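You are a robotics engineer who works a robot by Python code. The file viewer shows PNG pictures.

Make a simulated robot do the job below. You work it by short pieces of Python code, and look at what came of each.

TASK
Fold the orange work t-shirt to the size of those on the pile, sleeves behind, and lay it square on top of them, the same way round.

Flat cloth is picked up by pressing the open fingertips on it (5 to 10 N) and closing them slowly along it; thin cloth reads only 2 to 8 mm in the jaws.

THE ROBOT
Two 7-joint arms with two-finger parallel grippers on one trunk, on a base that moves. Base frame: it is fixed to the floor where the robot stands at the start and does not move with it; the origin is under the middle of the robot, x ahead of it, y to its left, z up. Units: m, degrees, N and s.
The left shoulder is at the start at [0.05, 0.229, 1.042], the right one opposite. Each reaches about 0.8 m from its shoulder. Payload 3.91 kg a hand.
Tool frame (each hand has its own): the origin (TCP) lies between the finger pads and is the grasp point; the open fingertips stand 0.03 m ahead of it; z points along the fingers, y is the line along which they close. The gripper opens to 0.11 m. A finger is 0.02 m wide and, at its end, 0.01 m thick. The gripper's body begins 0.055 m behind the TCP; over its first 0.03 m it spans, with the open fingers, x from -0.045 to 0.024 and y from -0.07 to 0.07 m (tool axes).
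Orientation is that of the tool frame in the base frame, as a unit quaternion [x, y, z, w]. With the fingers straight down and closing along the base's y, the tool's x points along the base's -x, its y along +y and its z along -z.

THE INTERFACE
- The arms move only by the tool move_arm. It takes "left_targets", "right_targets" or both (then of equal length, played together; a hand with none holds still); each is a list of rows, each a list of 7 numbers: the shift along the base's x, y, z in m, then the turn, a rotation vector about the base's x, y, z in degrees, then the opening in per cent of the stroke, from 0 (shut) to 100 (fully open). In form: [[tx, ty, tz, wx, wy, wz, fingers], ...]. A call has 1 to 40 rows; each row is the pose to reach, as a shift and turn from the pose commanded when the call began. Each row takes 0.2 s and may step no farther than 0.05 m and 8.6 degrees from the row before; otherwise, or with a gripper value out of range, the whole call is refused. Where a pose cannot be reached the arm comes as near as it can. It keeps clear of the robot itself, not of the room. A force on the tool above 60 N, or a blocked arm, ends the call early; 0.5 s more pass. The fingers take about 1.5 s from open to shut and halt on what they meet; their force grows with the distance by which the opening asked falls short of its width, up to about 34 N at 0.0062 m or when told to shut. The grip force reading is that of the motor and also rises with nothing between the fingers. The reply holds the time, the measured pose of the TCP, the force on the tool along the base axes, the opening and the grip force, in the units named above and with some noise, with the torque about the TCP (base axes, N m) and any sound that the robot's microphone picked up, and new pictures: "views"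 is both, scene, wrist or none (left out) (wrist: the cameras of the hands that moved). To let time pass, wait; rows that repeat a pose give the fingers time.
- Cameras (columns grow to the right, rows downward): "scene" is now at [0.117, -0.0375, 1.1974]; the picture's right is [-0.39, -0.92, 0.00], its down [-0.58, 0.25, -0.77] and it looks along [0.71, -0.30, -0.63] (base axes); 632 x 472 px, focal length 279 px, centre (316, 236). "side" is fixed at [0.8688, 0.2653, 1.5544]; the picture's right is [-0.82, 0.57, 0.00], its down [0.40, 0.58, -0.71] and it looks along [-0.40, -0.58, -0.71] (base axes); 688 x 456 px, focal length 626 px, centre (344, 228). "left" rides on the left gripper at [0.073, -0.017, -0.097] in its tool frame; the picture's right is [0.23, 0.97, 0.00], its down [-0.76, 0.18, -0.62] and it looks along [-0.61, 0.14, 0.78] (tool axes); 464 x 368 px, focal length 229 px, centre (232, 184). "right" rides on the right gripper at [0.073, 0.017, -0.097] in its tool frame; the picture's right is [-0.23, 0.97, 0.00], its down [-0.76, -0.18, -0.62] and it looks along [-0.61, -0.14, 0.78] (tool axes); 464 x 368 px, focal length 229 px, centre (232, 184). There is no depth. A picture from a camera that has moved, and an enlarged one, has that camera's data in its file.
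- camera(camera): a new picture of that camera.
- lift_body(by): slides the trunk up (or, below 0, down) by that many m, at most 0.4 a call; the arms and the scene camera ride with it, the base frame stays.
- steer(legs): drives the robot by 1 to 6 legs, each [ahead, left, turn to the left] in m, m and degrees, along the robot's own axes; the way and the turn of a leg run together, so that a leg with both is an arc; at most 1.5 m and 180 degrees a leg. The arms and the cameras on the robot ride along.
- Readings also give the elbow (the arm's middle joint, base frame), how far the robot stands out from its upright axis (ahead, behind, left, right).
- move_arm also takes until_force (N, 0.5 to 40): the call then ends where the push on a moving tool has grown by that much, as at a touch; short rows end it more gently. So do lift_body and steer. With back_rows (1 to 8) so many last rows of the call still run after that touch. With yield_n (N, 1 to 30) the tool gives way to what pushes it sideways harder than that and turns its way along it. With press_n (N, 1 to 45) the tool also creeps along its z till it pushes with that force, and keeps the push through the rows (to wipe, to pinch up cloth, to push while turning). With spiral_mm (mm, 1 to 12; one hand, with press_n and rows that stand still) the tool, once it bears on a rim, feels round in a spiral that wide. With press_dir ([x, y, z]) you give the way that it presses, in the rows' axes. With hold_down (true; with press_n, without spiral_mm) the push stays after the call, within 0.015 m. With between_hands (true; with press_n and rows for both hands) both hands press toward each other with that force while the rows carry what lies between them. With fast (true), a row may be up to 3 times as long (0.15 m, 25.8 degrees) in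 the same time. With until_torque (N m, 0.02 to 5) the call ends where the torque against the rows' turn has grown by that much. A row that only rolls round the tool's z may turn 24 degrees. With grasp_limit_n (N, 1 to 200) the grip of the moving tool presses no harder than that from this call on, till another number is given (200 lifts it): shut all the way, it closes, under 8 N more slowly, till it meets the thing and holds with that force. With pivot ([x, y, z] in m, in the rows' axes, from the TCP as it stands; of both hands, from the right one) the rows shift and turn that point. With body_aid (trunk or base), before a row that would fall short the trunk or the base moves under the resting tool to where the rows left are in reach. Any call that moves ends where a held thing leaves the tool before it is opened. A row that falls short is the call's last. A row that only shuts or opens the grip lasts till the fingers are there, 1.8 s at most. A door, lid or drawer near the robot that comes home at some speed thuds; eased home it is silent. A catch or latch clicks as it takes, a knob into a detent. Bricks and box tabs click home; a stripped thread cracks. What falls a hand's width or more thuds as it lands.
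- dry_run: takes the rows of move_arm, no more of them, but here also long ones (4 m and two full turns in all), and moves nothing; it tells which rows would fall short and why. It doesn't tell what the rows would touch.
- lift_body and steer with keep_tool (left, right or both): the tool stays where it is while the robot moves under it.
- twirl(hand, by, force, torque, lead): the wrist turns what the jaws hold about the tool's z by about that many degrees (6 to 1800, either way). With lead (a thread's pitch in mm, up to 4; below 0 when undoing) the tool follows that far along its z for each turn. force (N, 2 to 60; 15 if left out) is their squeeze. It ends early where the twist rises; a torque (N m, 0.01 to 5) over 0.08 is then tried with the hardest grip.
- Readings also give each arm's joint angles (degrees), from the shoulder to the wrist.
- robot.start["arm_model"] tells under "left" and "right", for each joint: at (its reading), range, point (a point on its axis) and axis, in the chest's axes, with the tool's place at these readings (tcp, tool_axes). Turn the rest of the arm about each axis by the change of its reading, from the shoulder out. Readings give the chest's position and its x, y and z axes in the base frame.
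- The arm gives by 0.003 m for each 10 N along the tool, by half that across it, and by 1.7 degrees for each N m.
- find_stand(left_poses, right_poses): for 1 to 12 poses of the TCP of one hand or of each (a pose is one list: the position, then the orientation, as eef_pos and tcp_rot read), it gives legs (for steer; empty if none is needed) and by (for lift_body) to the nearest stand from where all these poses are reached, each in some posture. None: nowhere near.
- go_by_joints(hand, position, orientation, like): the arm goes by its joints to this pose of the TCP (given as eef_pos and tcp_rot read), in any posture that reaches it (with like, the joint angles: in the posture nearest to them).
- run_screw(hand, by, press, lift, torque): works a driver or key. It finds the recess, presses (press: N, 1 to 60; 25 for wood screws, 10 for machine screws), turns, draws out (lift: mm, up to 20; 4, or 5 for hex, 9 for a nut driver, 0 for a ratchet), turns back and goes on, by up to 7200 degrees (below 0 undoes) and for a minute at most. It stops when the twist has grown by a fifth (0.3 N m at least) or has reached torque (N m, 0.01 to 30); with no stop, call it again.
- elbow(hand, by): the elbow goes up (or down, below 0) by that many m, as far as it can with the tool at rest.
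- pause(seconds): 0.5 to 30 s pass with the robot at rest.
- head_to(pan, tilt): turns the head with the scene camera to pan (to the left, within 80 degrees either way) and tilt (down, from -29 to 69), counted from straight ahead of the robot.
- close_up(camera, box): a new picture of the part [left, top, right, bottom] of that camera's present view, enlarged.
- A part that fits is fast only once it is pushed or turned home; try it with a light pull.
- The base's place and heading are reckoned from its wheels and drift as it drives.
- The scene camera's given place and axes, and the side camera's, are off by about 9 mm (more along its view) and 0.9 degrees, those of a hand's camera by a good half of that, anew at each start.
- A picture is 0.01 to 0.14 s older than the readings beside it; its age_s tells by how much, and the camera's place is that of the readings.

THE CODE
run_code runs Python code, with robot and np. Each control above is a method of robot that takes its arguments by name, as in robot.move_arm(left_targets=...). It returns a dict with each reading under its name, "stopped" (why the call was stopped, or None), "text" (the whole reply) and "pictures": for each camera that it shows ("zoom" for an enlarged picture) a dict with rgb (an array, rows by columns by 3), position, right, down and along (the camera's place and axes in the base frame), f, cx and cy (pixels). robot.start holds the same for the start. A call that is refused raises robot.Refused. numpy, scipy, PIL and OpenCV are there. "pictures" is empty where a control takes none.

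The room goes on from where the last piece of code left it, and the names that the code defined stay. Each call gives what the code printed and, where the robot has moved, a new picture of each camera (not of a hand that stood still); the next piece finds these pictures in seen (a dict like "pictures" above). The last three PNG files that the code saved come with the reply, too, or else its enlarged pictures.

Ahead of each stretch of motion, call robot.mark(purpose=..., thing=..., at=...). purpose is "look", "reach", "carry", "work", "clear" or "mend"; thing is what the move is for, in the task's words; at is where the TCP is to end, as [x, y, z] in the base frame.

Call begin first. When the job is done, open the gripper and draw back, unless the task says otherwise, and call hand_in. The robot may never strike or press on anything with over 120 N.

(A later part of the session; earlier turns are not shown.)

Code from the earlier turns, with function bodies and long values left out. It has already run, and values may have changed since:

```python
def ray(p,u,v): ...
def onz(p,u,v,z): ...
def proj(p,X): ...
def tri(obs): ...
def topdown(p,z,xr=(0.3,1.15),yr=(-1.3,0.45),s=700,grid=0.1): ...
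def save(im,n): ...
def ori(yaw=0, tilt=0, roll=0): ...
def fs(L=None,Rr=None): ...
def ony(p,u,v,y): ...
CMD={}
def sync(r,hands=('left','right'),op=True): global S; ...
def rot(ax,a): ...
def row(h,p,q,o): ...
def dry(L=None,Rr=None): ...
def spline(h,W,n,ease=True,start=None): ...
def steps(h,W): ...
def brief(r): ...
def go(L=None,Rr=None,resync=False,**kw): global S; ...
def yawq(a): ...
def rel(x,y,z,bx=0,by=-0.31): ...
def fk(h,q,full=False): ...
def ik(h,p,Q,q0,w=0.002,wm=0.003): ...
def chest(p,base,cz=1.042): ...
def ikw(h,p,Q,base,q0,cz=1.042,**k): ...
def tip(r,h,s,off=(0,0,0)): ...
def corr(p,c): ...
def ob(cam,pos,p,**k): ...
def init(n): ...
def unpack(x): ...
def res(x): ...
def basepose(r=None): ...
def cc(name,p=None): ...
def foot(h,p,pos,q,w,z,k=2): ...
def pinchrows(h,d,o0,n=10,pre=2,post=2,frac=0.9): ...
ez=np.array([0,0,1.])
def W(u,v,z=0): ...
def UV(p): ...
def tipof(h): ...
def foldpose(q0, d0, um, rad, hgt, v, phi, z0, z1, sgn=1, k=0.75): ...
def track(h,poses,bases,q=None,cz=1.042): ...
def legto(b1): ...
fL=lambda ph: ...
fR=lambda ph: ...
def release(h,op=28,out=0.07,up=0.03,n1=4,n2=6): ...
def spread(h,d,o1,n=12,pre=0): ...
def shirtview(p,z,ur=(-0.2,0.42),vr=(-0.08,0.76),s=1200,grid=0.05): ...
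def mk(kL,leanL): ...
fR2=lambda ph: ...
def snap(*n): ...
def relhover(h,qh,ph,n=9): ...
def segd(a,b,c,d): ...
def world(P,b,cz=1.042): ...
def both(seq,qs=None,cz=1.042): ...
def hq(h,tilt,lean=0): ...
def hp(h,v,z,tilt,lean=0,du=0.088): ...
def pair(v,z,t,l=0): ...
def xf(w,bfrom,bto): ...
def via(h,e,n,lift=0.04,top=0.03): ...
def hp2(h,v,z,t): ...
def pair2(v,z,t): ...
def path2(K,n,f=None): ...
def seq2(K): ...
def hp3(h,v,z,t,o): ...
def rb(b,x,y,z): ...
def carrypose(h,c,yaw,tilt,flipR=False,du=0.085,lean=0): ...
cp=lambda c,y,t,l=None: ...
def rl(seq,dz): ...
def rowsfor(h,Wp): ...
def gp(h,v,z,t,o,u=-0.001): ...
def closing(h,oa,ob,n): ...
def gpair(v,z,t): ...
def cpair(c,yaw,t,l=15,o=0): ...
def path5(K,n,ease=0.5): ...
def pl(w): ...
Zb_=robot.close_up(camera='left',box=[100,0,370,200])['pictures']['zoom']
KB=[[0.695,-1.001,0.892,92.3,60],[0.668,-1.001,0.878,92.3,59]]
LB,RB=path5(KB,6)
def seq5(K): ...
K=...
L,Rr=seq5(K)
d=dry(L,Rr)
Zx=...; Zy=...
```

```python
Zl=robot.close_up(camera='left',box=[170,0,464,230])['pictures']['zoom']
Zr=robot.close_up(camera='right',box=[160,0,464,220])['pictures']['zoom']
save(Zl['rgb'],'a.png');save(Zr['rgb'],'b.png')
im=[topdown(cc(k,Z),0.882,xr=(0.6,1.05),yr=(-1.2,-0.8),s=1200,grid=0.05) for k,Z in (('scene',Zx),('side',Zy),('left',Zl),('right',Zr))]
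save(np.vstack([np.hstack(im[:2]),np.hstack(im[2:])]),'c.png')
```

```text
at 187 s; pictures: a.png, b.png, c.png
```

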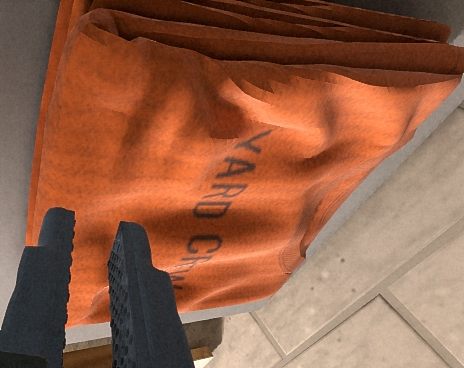

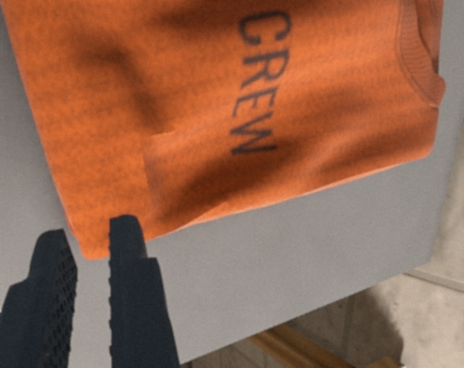

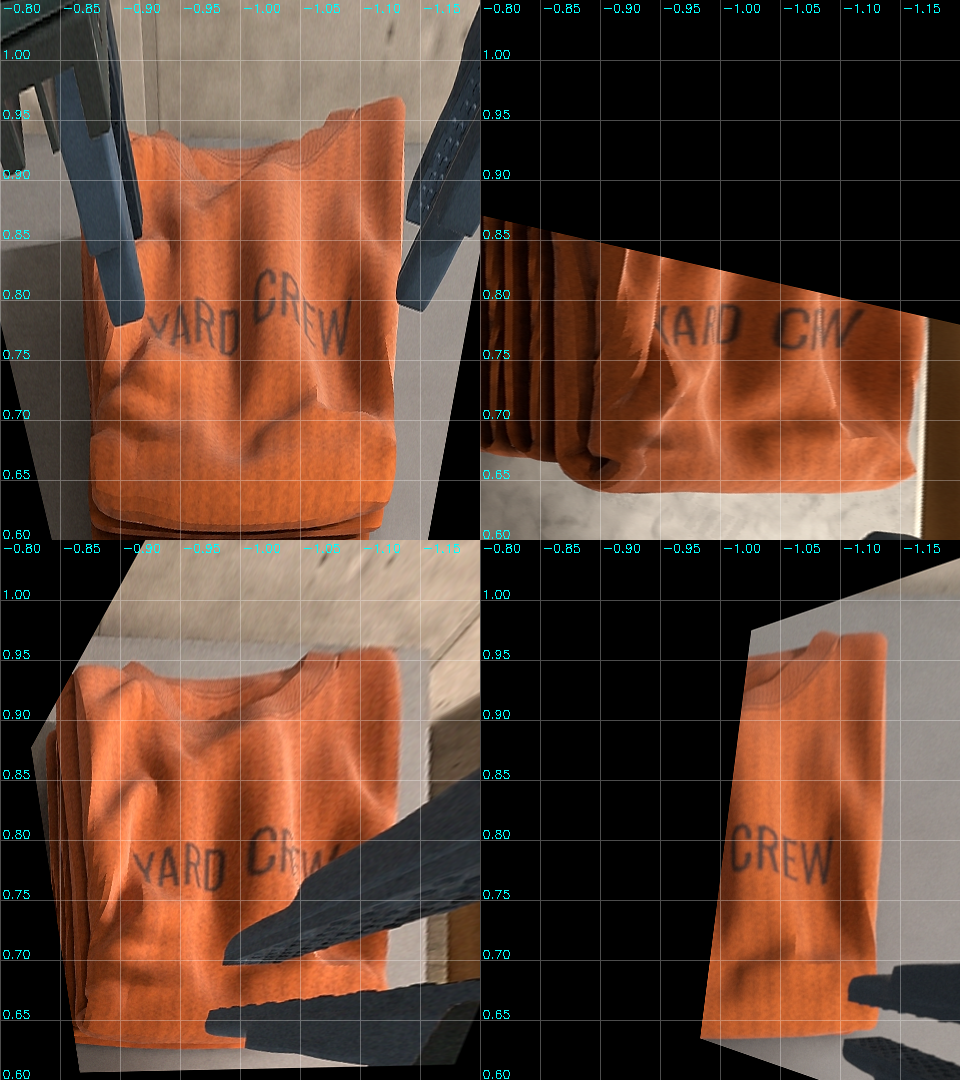

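```python
Zs=robot.close_up(camera='scene',box=[300,45,470,190])['pictures']['zoom']
cs,cl,cr,cd=cc('scene',Zs),cc('left',Zl),cc('right',Zr),cc('side',Zy)
T={'W top right':[(cs,465,181),(cr,277,148)],'C':[(cs,347,153),(cr,290,25),(cl,222,243)],'D':[(cs,312,188),(cl,212,216)],'A':[(cs,237,168),(cl,255,168)],
'kink':[(cs,424,236),(cr,172,133)],'far right corner':[(cs,505,74),(cr,431,155),(cl,280,290)],'collar tip R':[(cs,440,74),(cr,444,92),(cl,305,258)],
'near right':[(cs,557,330),(cr,85,257)],'near left':[(cs,80,290),(cl,80,15),(cd,305,235)],'left ridge':[(cs,225,122),(cl,362,128)]}
for k,v in T.items(): print(k,tri(v))
# plane sweep
from scipy.ndimage import uniform_filter
def ncc(a,b,w=25):
    ma,mb=uniform_filter(a,w),uniform_filter(b,w)
    return (uniform_filter(a*b,w)-ma*mb)/np.sqrt((uniform_filter(a*a,w)-ma*ma+2)*(uniform_filter(b*b,w)-mb*mb+2))
zs=np.arange(0.85,0.915,0.002); sc=[]
for z in zs:
    I=[topdown(c,z,xr=(0.62,1.0),yr=(-1.16,-0.84),s=1000,grid=0)[...,0].astype('f4') for c in (cs,cl)]
    sc.append(uniform_filter(ncc(I[0],I[1]),9))
sc=np.array(sc); H=zs[sc.argmax(0)]; Q=sc.max(0)
print('rows x 0.98..0.64, cols y -0.86..-1.14')
for i in range(20,370,20): print('%.2f'%(1-i/1000),' '.join('%3d'%round((H[i,j]-0.85)*1000) if Q[i,j]>0.6 else '  .' for j in range(20,310,20)))
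```

```text
W top right (array([ 0.8051, -1.0934,  0.8798]), [0.0002, 0.0002])
C (array([ 0.8103, -1.0182,  0.885 ]), [0.0027, 0.0006, 0.0025])
D (array([ 0.7988, -0.9997,  0.8676]), [0.0019, 0.0019])
A (array([ 0.8128, -0.9501,  0.8692]), [0.002, 0.002])
kink (array([ 0.7162, -1.0621,  0.8889]), [0.0009, 0.0009])
far right corner (array([ 0.9997, -1.143 ,  0.8674]), [0.0036, 0.003, 0.0022])
collar tip R (array([ 1.018 , -1.0949,  0.8559]), [0.0049, 0.0012, 0.0041])
near right (array([ 0.6429, -1.1253,  0.8854]), [0.0001, 0.0001])
near left (array([ 0.6483, -0.874 ,  0.8773]), [0.0027, 0.0082, 0.0078])
left ridge (array([ 0.9802, -0.9336,  0.8237]), [0.0034, 0.0034])
rows x 0.98..0.64, cols y -0.86..-1.14
0.98   .   .  54   .  14  12  12  10   .   .   .   8   .   .   .
0.96   .   .  62   .  22  20  20   .   .   4   .   .   .  10   .
0.94   .   .   .  32  30  28  26  20   .  12   .   .  22  12  28
0.92   .   .   .   .  14  34  24   .  28  14   .   6  32  14  30
0.90   .   .   .   .  46   6   .   0  34  18  22  22  16  18  30
0.88   .   .   .   .  14  16  32   4  32  20  22  10  56  26  30
0.86   .   .   .   0  16  22  22  16  34  24  22   8   6  16  46
0.84   .   .   .  60  20  22  22  18  34   .  28  20  24  20  40
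0.82   .   4   .  64   .  30  38  24  40   8  34  26  34   .  42
0.80   .  14   .  64   .   .   .  14  44   .  40  30   .   .   .
0.78   .  26  24   .   .  16   .   4  28   .   .   .   .   .   .
0.76   .  34  26  26   .   .  20  14  28   .   .   .   .   .   .
0.74   .  34   .  32   .  22  24   0   4   .   .   .   .   .   .
0.72   .  34  36  40   0  20  30   8   .   4   .   .  24  22   .
0.70   .  26  42  32  30  24   6   .   .  30  32   .  34   .  24
0.68   0  38  40  36  34  28   .  26   .  40   .   .   .   .   .
0.66   0  28   .   .   .   .   .   .   .   .   .   .   .   .   .
0.64   .  30  22  20  18  16   .   .   .   .   .   .   .   .   .
at 187 s; pictures: 299_zoom.png
```

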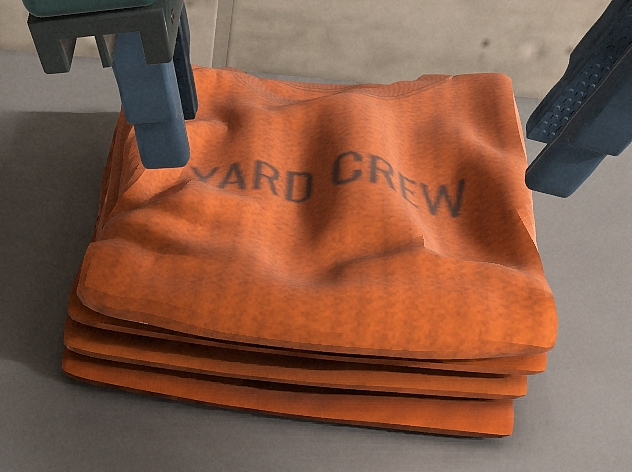

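```python
def spair(x,half,z,o,lean=18,t=0,yc=-1.001):
    a=carrypose('left',[x,yc,z],92.3,t,True,du=half,lean=lean); b=carrypose('right',[x,yc,z],92.3,t,True,du=half,lean=lean); a[2]=b[2]=o
    return a,b
b0=basepose(); bS=(0.222,-0.967,0.0); dzT=0.08
H=spair(0.83,0.06,0.955,90)
e=[xf([w[0]-ez*dzT,w[1],w[2]],bS,b0) for w in H]
# trunk first, then hands, then the step
e=[xf(w,bS,b0) for w in H]
robot.mark(purpose='reach',thing='folded orange t-shirt, smooth its top',at=list(H[0][0]))
dn=lambda w:[w[0]-ez*dzT,w[1],w[2]]
lo=[xf(w,bS,b0) for w in spair(0.83,0.05,0.86,90)]; lo2=[xf(w,bS,b0) for w in spair(0.83,0.13,0.86,90)]
print(dry([dn(e[0]),dn(lo[0]),dn(lo2[0])],[dn(e[1]),dn(lo[1]),dn(lo2[1])]))
```

```text
every row is in reach
at 187 s; pictures: scene, side
```

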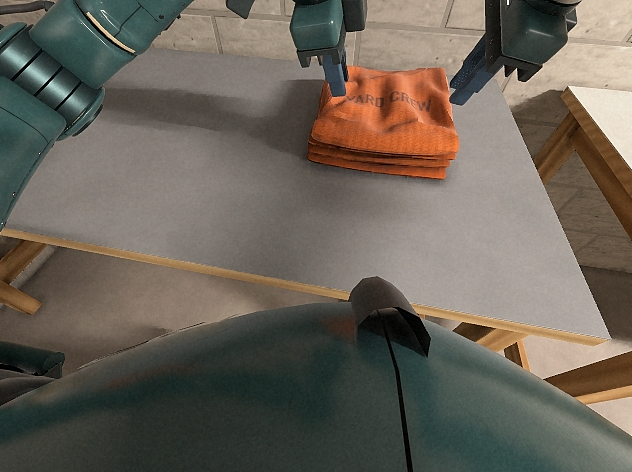

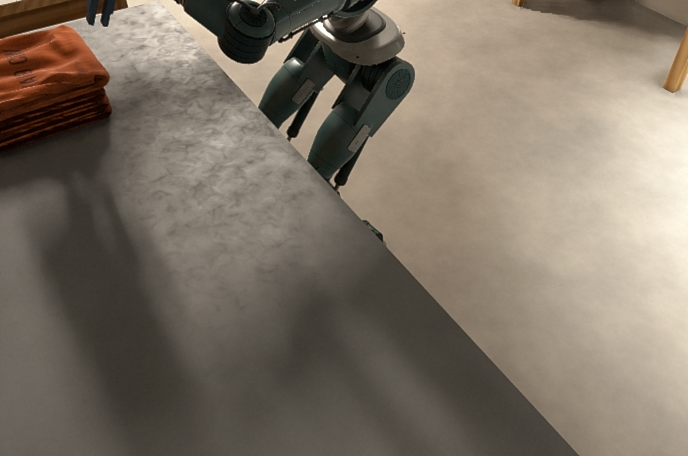

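```python
r=robot.lift_body(by=dzT); sync(r,op=False)
r=robot.steer(legs=[legto(bS)]); sync(r,op=False); brief(r); print(basepose())
Zs1=robot.close_up(camera='scene',box=[280,90,480,260])['pictures']['zoom']
H=spair(0.83,0.065,0.965,90)
L=spline('left',[H[0]],10); Rr=spline('right',[H[1]],10); d=dry(L,Rr); print(d)
if 'every row' in d: r=go(L,Rr)
```

```text
t 189.6 stopped None base [0.2209, -0.9651, 0.1] chest [0.2215, -0.9667, 1.1013]
left [0.7353, -0.9067, 1.0765] F [0.4, 0.5, 0.0] w 0.0155 gf 0.1 J [89.0, 23.8, -61.1, 94.9, -105.3, 100.0, 153.4] el [0.5621, -0.6281, 1.106]
right [0.7357, -1.0873, 1.0763] F [-1.8, 0.6, -0.1] w 0.0155 gf 0.0 J [108.0, 38.9, -86.6, 98.8, -87.2, 81.7, -31.0] el [0.5129, -1.374, 1.1811]
(0.2215, -0.9667, 0.09740273134101439)
every row is in reach
left err 0.0007 0.3
right err 0.0006 0.3
t 192.0 stopped None base [0.2214, -0.9651, 0.1] chest [0.2218, -0.9667, 1.1014]
left [0.83, -0.9273, 0.9939] F [-0.3, 0.9, 0.5] w 0.0987 gf 0.0 J [87.1, 6.3, -62.1, 45.1, -97.6, 96.4, 127.7] el [0.582, -0.7199, 1.0951]
right [0.8298, -1.075, 0.9931] F [0.3, 0.7, -1.0] w 0.099 gf 0.1 J [95.7, 19.4, -86.0, 52.1, -74.2, 87.9, -56.4] el [0.5701, -1.2791, 1.132]
wall 0.6
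["left joints allow a turn about the tool's z of: [300.0, -40.0]", "right joints allow a turn about the tool's z of: [230.0, -110.0]", 'stops so far: 1']
at 192 s; pictures: scene, right, left, side, 304_zoom.png
```

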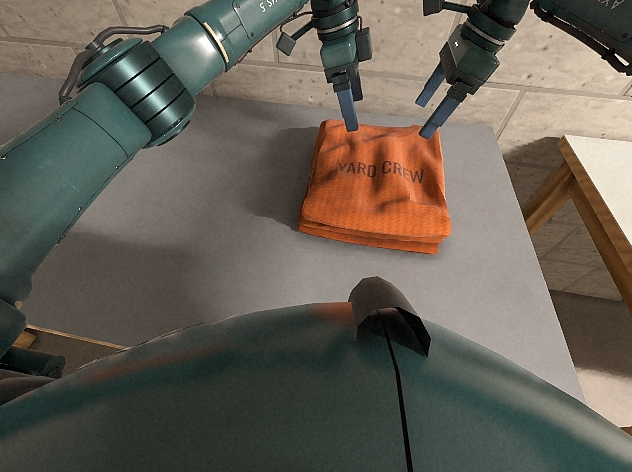

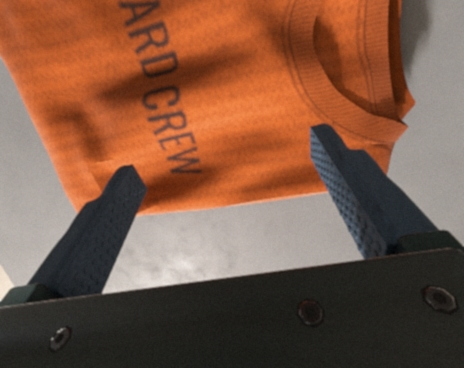

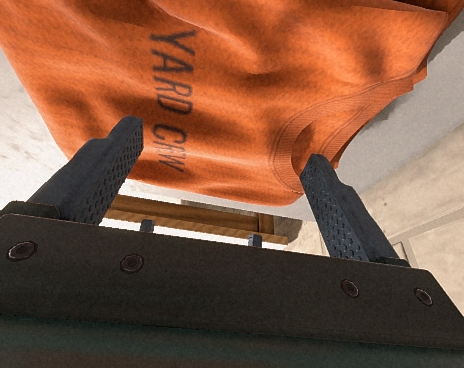

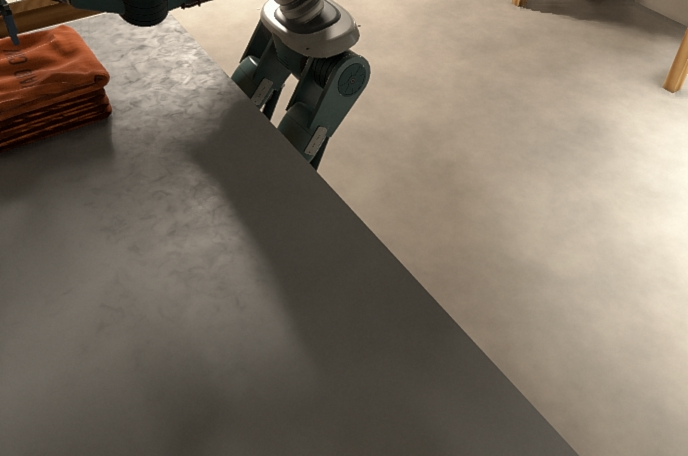

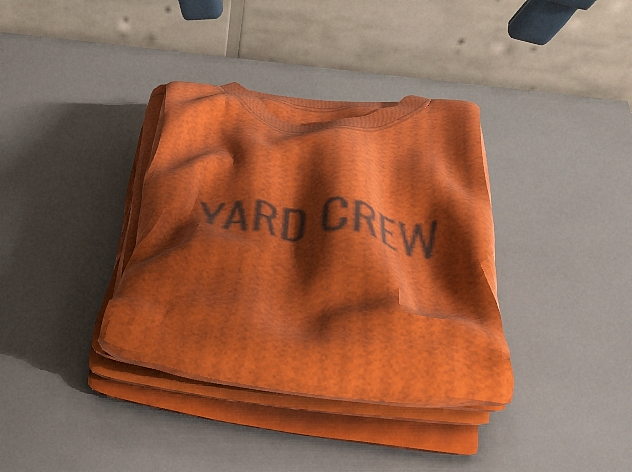

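```python
cs,cl,cr=cc('scene',Zs1),cc('left'),cc('right')
T={'W top right':[(cs,437,221),(cr,201,175),(cl,185,171)],'Y':[(cs,202,204),(cl,196,30)],'collar tip R':[(cs,411,96),(cr,408,126)],'collar tip L':[(cs,236,82),(cl,428,62)],'shoulder L':[(cs,167,84),(cl,447,12)],'near right':[(cs,513,400),(cr,68,212)]}
for k,v in T.items(): print(k,tri(v))
print('pile collar tip (R cam)',onz(cr,416,103,0.853),'under-layer L',onz(cl,427,75,0.855),onz(cl,413,91,0.855))
im=[topdown(c,0.872,xr=(0.6,1.05),yr=(-1.2,-0.8),s=1150,grid=0.05) for c in (cs,cl,cr)]
save(np.hstack(im),'c.png')
save(robot.close_up(camera='right',box=[270,0,440,200])['pictures']['zoom']['rgb'],'a.png')
save(robot.close_up(camera='left',box=[290,0,464,190])['pictures']['zoom']['rgb'],'b.png')
```

```text
W top right (array([ 0.7953, -1.0931,  0.8799]), [0.0039, 0.0051, 0.0054])
Y (array([ 0.7937, -0.9188,  0.8739]), [0.004, 0.004])
collar tip R (array([ 1.0034, -1.0905,  0.8598]), [0.0026, 0.0026])
collar tip L (array([ 1.0087, -0.9175,  0.842 ]), [0.0153, 0.0153])
shoulder L (array([ 0.9584, -0.8676,  0.8704]), [0.0042, 0.0042])
near right (array([ 0.6341, -1.1177,  0.8848]), [0.0063, 0.0063])
pile collar tip (R cam) [ 1.01390969 -1.07363901  0.853     ] under-layer L [ 0.99530573 -0.90818346  0.855     ] [ 0.9968724  -0.92416531  0.855     ]
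at 192 s; pictures: c.png, a.png, b.png
```

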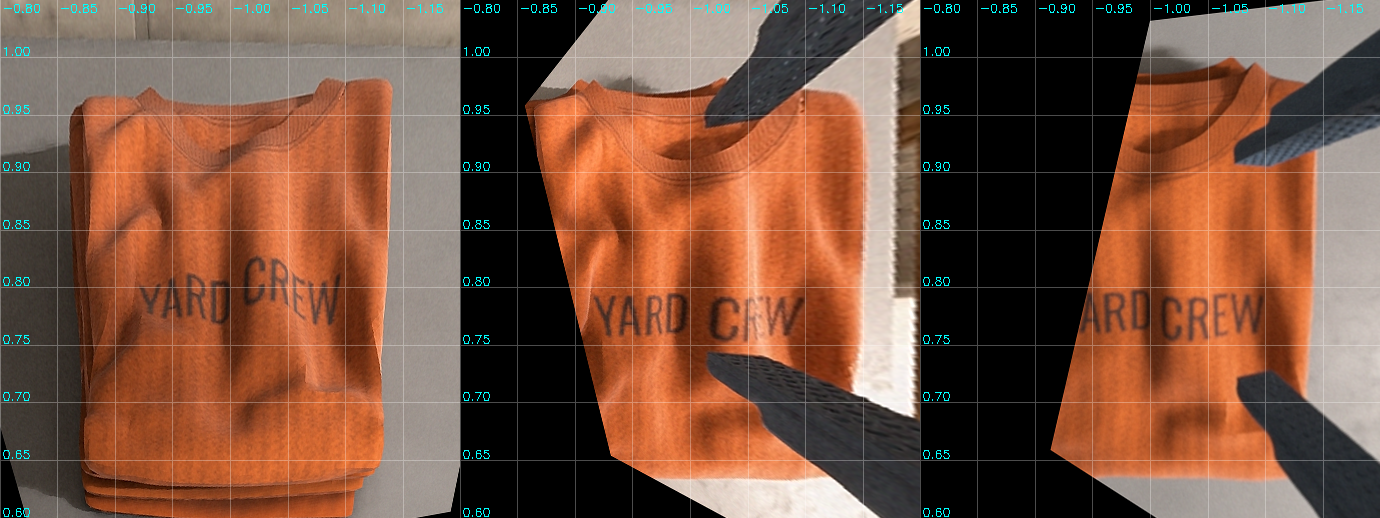

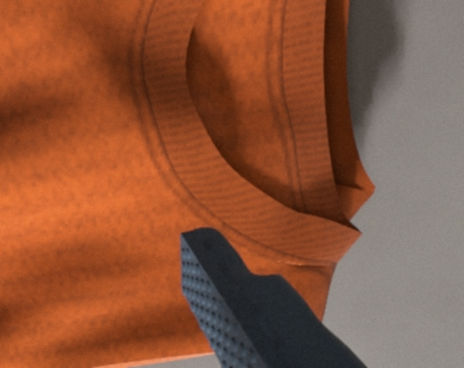

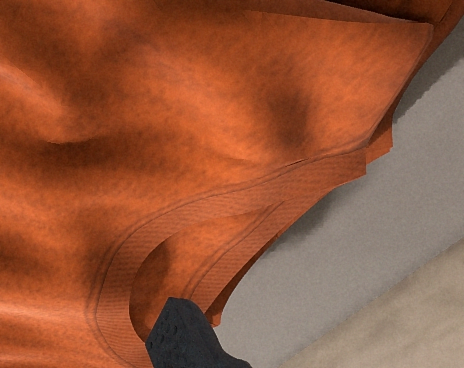

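```python
A=spair(0.83,0.05,0.876,90)
L=spline('left',[spair(0.83,0.052,0.91,90)[0],A[0]],8); Rr=spline('right',[spair(0.83,0.052,0.91,90)[1],A[1]],8)
d=dry(L,Rr); print(d)
robot.mark(purpose='work',thing='folded orange t-shirt, smooth its top',at=list(spair(0.83,0.115,0.868,90)[0][0]))
if 'every row' in d:
    r=go(L,Rr)
    r=go([CMD['left']]*6,[CMD['right']]*6,press_n=2,press_dir=[0,0,-1],resync=True)
    print(tipof('left'),tipof('right'))
```

```text
every row is in reach
left err 0.0001 0.3
right err 0.0006 0.2
t 193.9 stopped None base [0.2214, -0.9651, 0.1] chest [0.2219, -0.9666, 1.1014]
left [0.83, -0.9416, 0.9046] F [0.1, 0.5, 0.6] w 0.0987 gf 0.0 J [78.9, 5.7, -65.3, 45.9, -100.3, 87.9, 126.7] el [0.577, -0.7241, 1.0498]
right [0.8306, -1.0604, 0.9043] F [0.1, 0.7, -0.3] w 0.0987 gf 0.1 J [87.5, 18.4, -88.1, 53.1, -77.5, 79.2, -56.9] el [0.572, -1.274, 1.0889]
wall 4.0
["left joints allow a turn about the tool's z of: [290.0, -50.0]", "right joints allow a turn about the tool's z of: [230.0, -110.0]", 'stops so far: 1']
left err 0.0022 0.3
right err 0.0046 0.2
t 195.4 stopped None base [0.2214, -0.9651, 0.1] chest [0.2216, -0.9666, 1.1014]
left [0.8296, -0.9414, 0.9024] F [0.2, 0.3, 0.9] w 0.0987 gf 0.1 J [78.6, 5.7, -65.4, 46.0, -100.4, 87.7, 126.7] el [0.5769, -0.7238, 1.048]
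right [0.8304, -1.0604, 0.9] F [0.2, 0.9, 1.0] w 0.0987 gf 0.1 J [87.1, 18.4, -88.2, 53.1, -77.7, 78.8, -57.1] el [0.572, -1.2738, 1.087]
wall 11.4
["left joints allow a turn about the tool's z of: [290.0, -40.0]", "right joints allow a turn about the tool's z of: [230.0, -110.0]", 'stops so far: 1']
[ 0.8296904  -0.95054026  0.87382645] [ 0.83042852 -1.05105392  0.87149298]
at 195 s; pictures: scene, right, left, side
```

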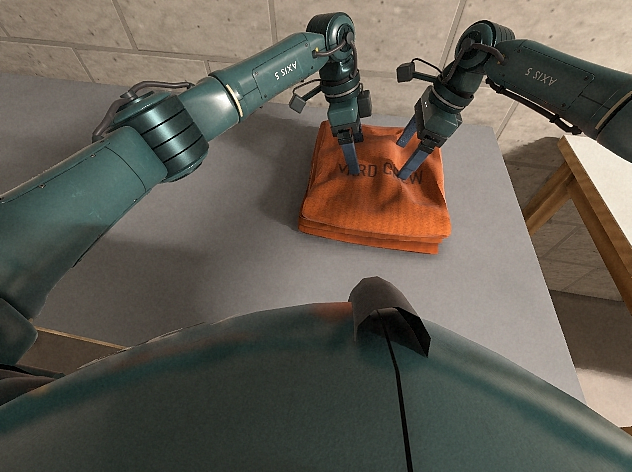

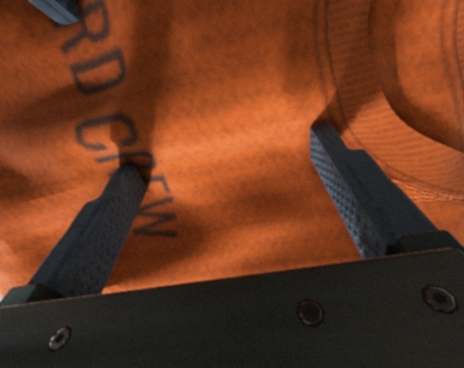

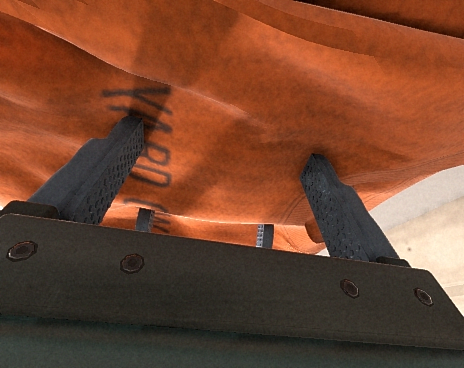

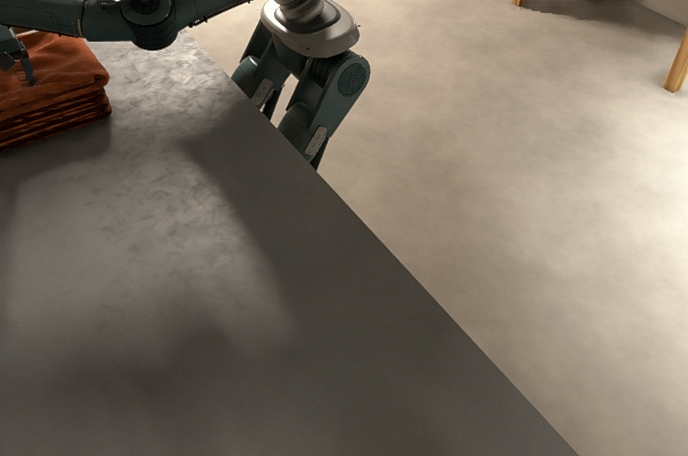

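```python
def outward(d,n):
    L=[[CMD['left'][0]+np.array([0,d*i/n,0]),CMD['left'][1],CMD['left'][2]] for i in range(1,n+1)]
    Rr=[[CMD['right'][0]-np.array([0,d*i/n,0]),CMD['right'][1],CMD['right'][2]] for i in range(1,n+1)]
    return L,Rr
L,Rr=outward(0.035,7)
r=go(L,Rr,press_n=1.5,press_dir=[0,0,-1],resync=True)
print(tipof('left'),tipof('right'))
Zs2=robot.close_up(camera='scene',box=[280,100,480,265])['pictures']['zoom']
```

```text
left err 0.0012 0.1
right err 0.0014 0.2
t 197.2 stopped None base [0.2214, -0.965, 0.1] chest [0.2215, -0.9665, 1.1014]
left [0.8303, -0.907, 0.9017] F [0.1, -0.4, 1.6] w 0.0987 gf 0.0 J [77.7, 10.9, -64.9, 49.9, -99.6, 88.6, 125.4] el [0.574, -0.6961, 1.044]
right [0.8301, -1.0946, 0.8989] F [0.4, 2.7, 1.3] w 0.099 gf 0.0 J [86.7, 22.8, -87.8, 54.9, -77.4, 79.4, -59.8] el [0.565, -1.2969, 1.085]
wall 17.8
["left joints allow a turn about the tool's z of: [290.0, -50.0]", "right joints allow a turn about the tool's z of: [230.0, -110.0]", 'stops so far: 1']
[ 0.83034849 -0.91618022  0.87313917] [ 0.83011488 -1.08517433  0.87041919]
at 197 s; pictures: scene, right, left, side, 315_zoom.png
```

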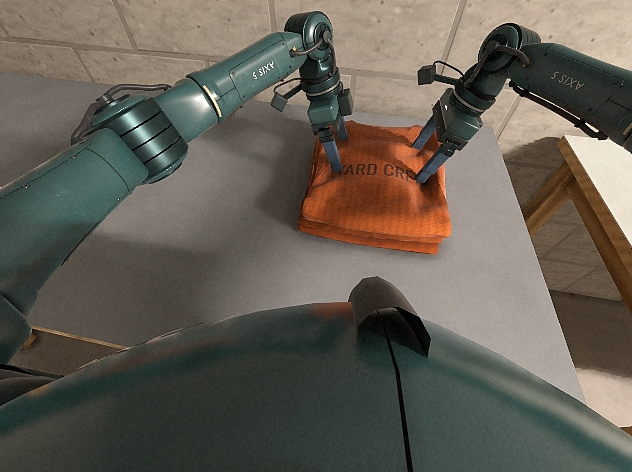

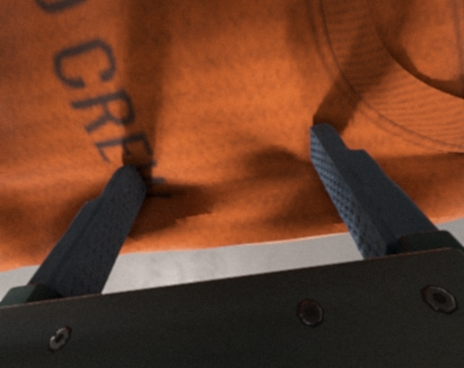

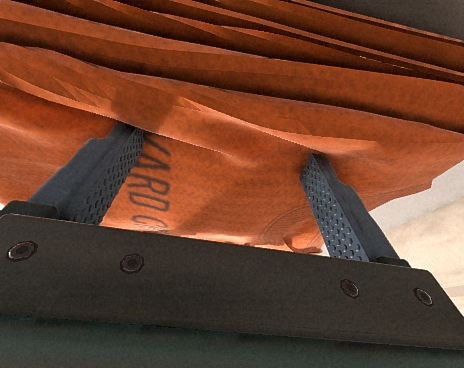

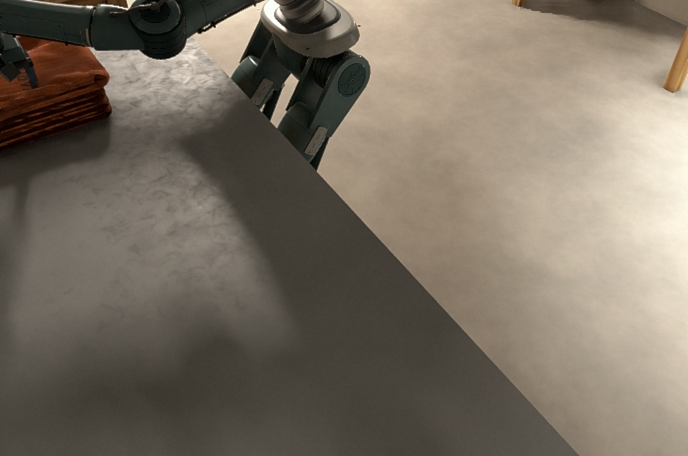

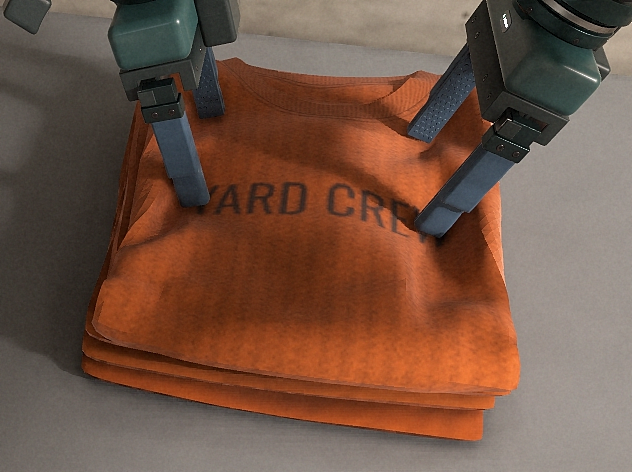

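```python
L,Rr=outward(0.038,8)
r=go(L,Rr,press_n=1.5,press_dir=[0,0,-1],resync=True)
print(tipof('left'),tipof('right'))
H=spair(0.79,0.135,0.965,90)
L=spline('left',[[CMD['left'][0]+[0,0.003,0.03],CMD['left'][1],90],H[0]],8); Rr=spline('right',[[CMD['right'][0]+[0,-0.003,0.03],CMD['right'][1],90],H[1]],8)
robot.mark(purpose='clear',thing='folded orange t-shirt on the pile',at=list(H[0][0]))
r=go(L,Rr)
Zs2=robot.close_up(camera='scene',box=[280,100,480,265])['pictures']['zoom']
Zy=robot.close_up(camera='side',box=[0,0,200,160])['pictures']['zoom']
```

```text
left err 0.001 0.2
right err 0.002 0.2
t 199.8 stopped None base [0.2214, -0.965, 0.1] chest [0.2216, -0.9666, 1.1013]
left [0.8298, -0.8682, 0.9015] F [0.3, 0.2, 0.8] w 0.0987 gf 0.1 J [76.9, 16.1, -64.3, 53.1, -98.6, 89.7, 123.5] el [0.5679, -0.6682, 1.0411]
right [0.8304, -1.1342, 0.8977] F [0.0, 1.4, 0.8] w 0.0987 gf 0.1 J [86.4, 27.1, -87.3, 55.4, -77.1, 80.6, -63.3] el [0.5571, -1.3179, 1.0842]
wall 23.7
["left joints allow a turn about the tool's z of: [290.0, -50.0]", "right joints allow a turn about the tool's z of: [240.0, -110.0]", 'stops so far: 1']
[ 0.82981963 -0.8773403   0.87292633] [ 0.83038655 -1.12481417  0.86920604]
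left err 0.0007 0.4
right err 0.0006 0.6
t 201.9 stopped None base [0.2214, -0.9651, 0.1] chest [0.2219, -0.9666, 1.1014]
left [0.7906, -0.8565, 0.9936] F [0.5, 0.3, -0.3] w 0.0987 gf 0.1 J [82.2, 23.2, -60.7, 68.4, -93.5, 98.9, 133.3] el [0.5619, -0.6309, 1.071]
right [0.7901, -1.1447, 0.9933] F [0.2, 0.5, -0.7] w 0.099 gf 0.1 J [95.0, 35.2, -84.5, 70.2, -74.8, 88.5, -53.2] el [0.536, -1.358, 1.1261]
wall 9.4
["left joints allow a turn about the tool's z of: [300.0, -40.0]", "right joints allow a turn about the tool's z of: [230.0, -120.0]", 'stops so far: 1']
at 202 s; pictures: scene, right, left, side, 319_zoom.png, 320_zoom.png
```

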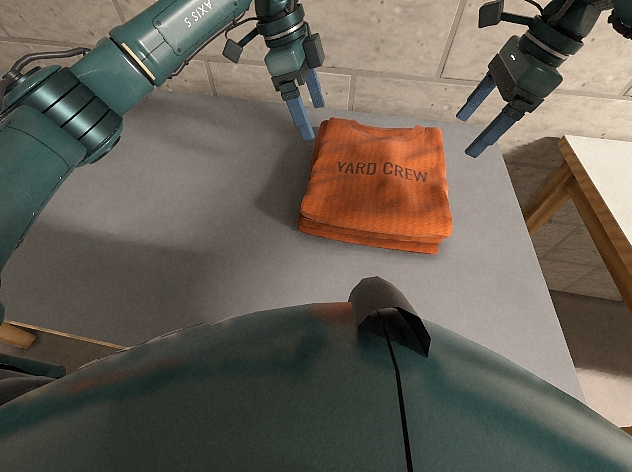

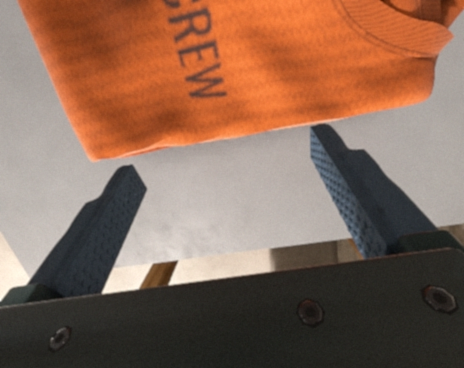

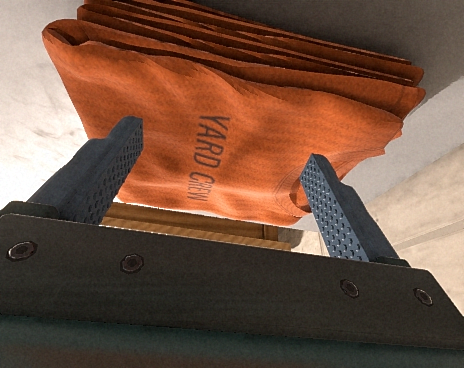

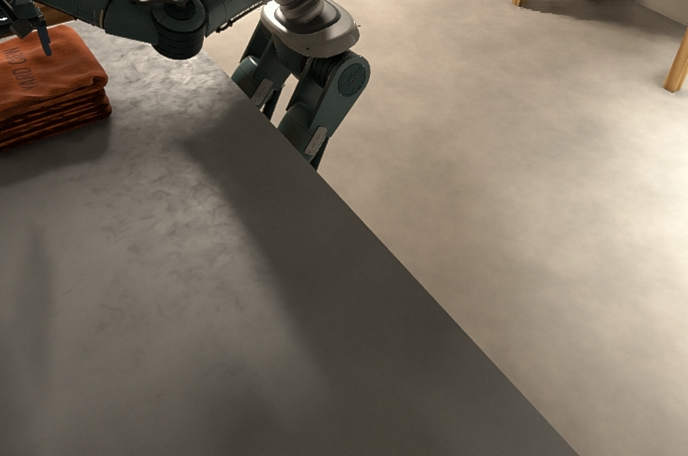

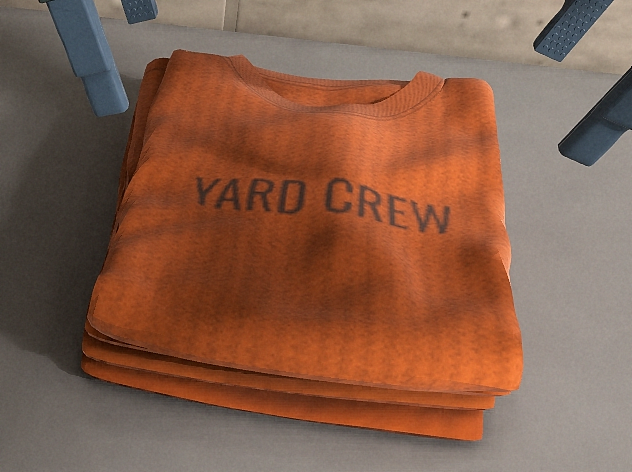

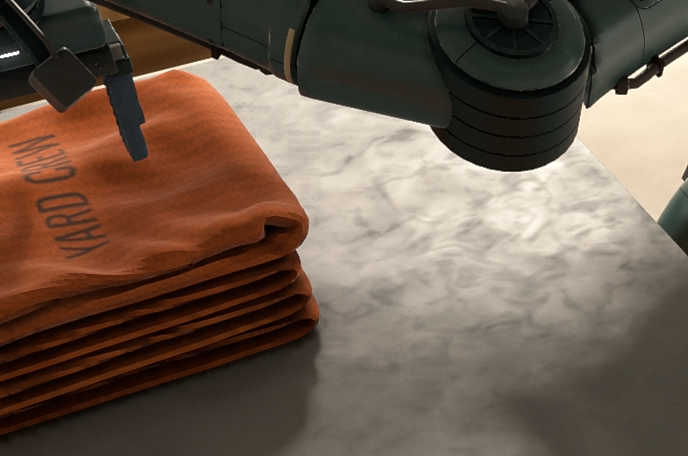

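```python
Zl=robot.close_up(camera='left',box=[20,0,440,250])['pictures']['zoom']
cs,cl,cr,cd=cc('scene',Zs2),cc('left'),cc('right'),cc('side',Zy)
T={'W':[(cs,451,208),(cr,225,97)],'Y':[(cs,196,178),(cl,230,116)],'C':[(cs,342,180),(cl,213,176)],'collar tip R':[(cs,421,71),(cr,455,34)],'collar tip L':[(cs,243,55),(cl,384,152)],'shoulder L':[(cs,176,51),(cl,403,121)],'shoulder R':[(cs,487,81),(cr,432,95)],'hem L':[(cs,157,59),(cl,424,92)],'near right':[(cs,522,382),(cr,92,160)],'near left':[(cs,87,320),(cl,43,32)]}
for k,v in T.items(): print(k,tri(v))
im=[topdown(c,0.878,xr=(0.6,1.05),yr=(-1.2,-0.8),s=1150,grid=0.05) for c in (cs,cl,cr)]
save(np.hstack(im),'c.png'); save(Zl['rgb'],'a.png')
```

```text
W (array([ 0.7954, -1.1003,  0.878 ]), [0.0006, 0.0006])
Y (array([ 0.7959, -0.9179,  0.8745]), [0.0035, 0.0035])
C (array([ 0.7951, -1.0188,  0.884 ]), [0.0066, 0.0066])
collar tip R (array([ 0.9976, -1.0936,  0.8625]), [0.001, 0.001])
collar tip L (array([ 0.9982, -0.9369,  0.8566]), [0.0039, 0.0039])
shoulder L (array([ 0.9649, -0.88  ,  0.8729]), [0.004, 0.004])
shoulder R (array([ 0.9738, -1.1407,  0.8739]), [0.0017, 0.0017])
hem L (array([ 0.9776, -0.8601,  0.8538]), [0.0069, 0.0069])
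near right (array([ 0.6448, -1.1305,  0.877 ]), [0.0001, 0.0001])
near left (array([ 0.6434, -0.871 ,  0.8801]), [0.0012, 0.0012])
at 202 s; pictures: c.png, a.png
```

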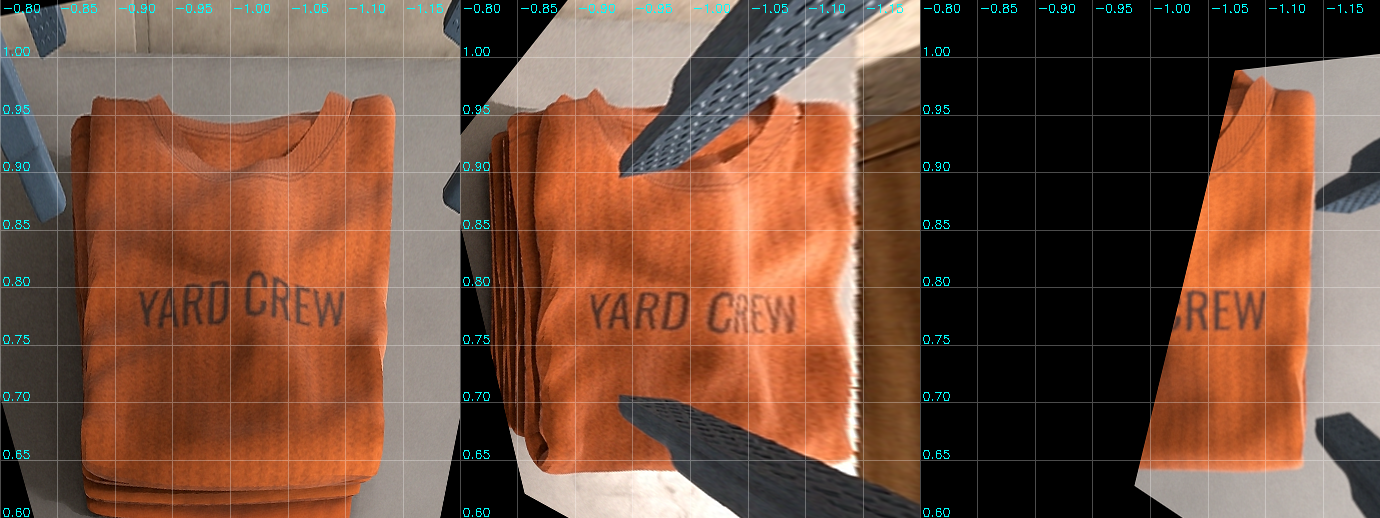

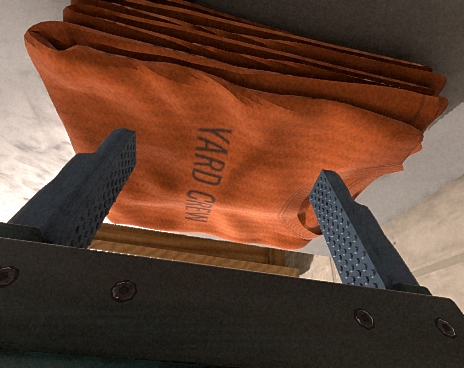

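```python
H=spair(0.57,0.19,1.03,100,lean=8,yc=-0.98)
L=spline('left',[H[0]],10); Rr=spline('right',[H[1]],10); d=dry(L,Rr); print(d)
robot.mark(purpose='clear',thing='folded orange t-shirt on the pile',at=list(H[0][0]))
if 'every row' in d: r=go(L,Rr)
z=robot.close_up(camera='scene',box=[280,100,480,265])
```

```text
every row is in reach
left err 0.0006 0.3
right err 0.0007 0.4
t 204.4 stopped None base [0.2214, -0.9651, 0.1] chest [0.2219, -0.9668, 1.1026]
left [0.5705, -0.786, 1.0599] F [0.3, 0.3, 0.2] w 0.1086 gf 0.0 J [101.8, 54.4, -73.5, 121.7, -67.1, 100.2, 161.9] el [0.462, -0.496, 1.1479]
right [0.5698, -1.1736, 1.0595] F [0.2, 0.4, -0.8] w 0.1076 gf 0.1 J [108.3, 59.9, -80.9, 121.9, -65.2, 98.5, -23.0] el [0.435, -1.454, 1.159]
wall 1.0
["left joints allow a turn about the tool's z of: [340.0, -10.0]", "right joints allow a turn about the tool's z of: [200.0, -150.0]", 'stops so far: 1']
at 204 s; pictures: scene, right, left, side, 325_zoom.png
```

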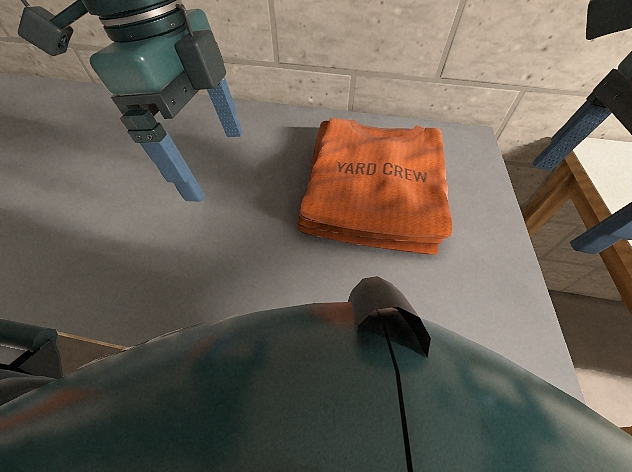

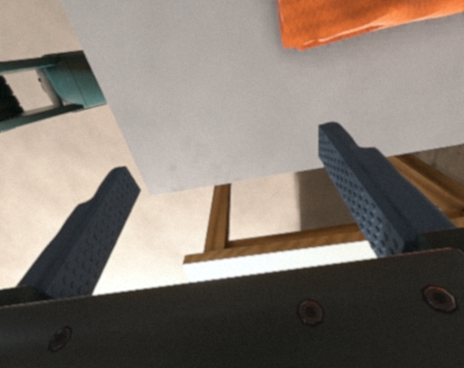

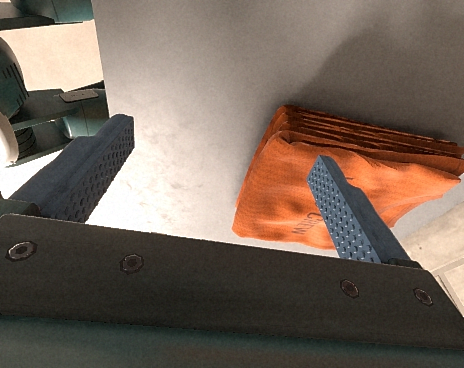

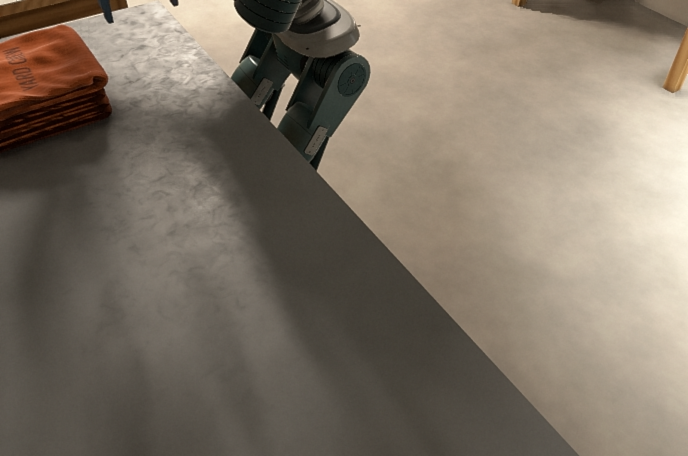

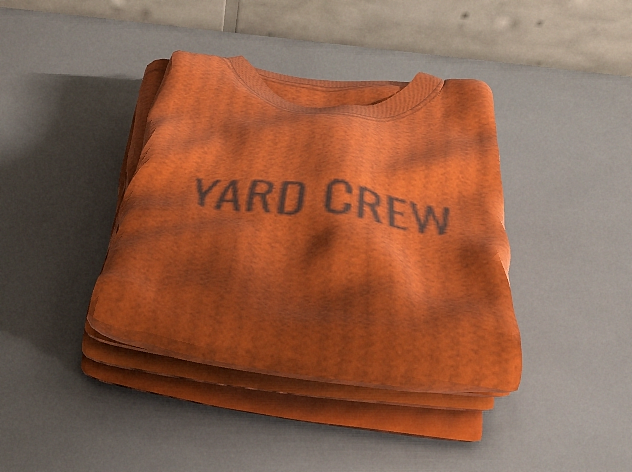

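Request:
hand_in()

```text
Handed in.
```

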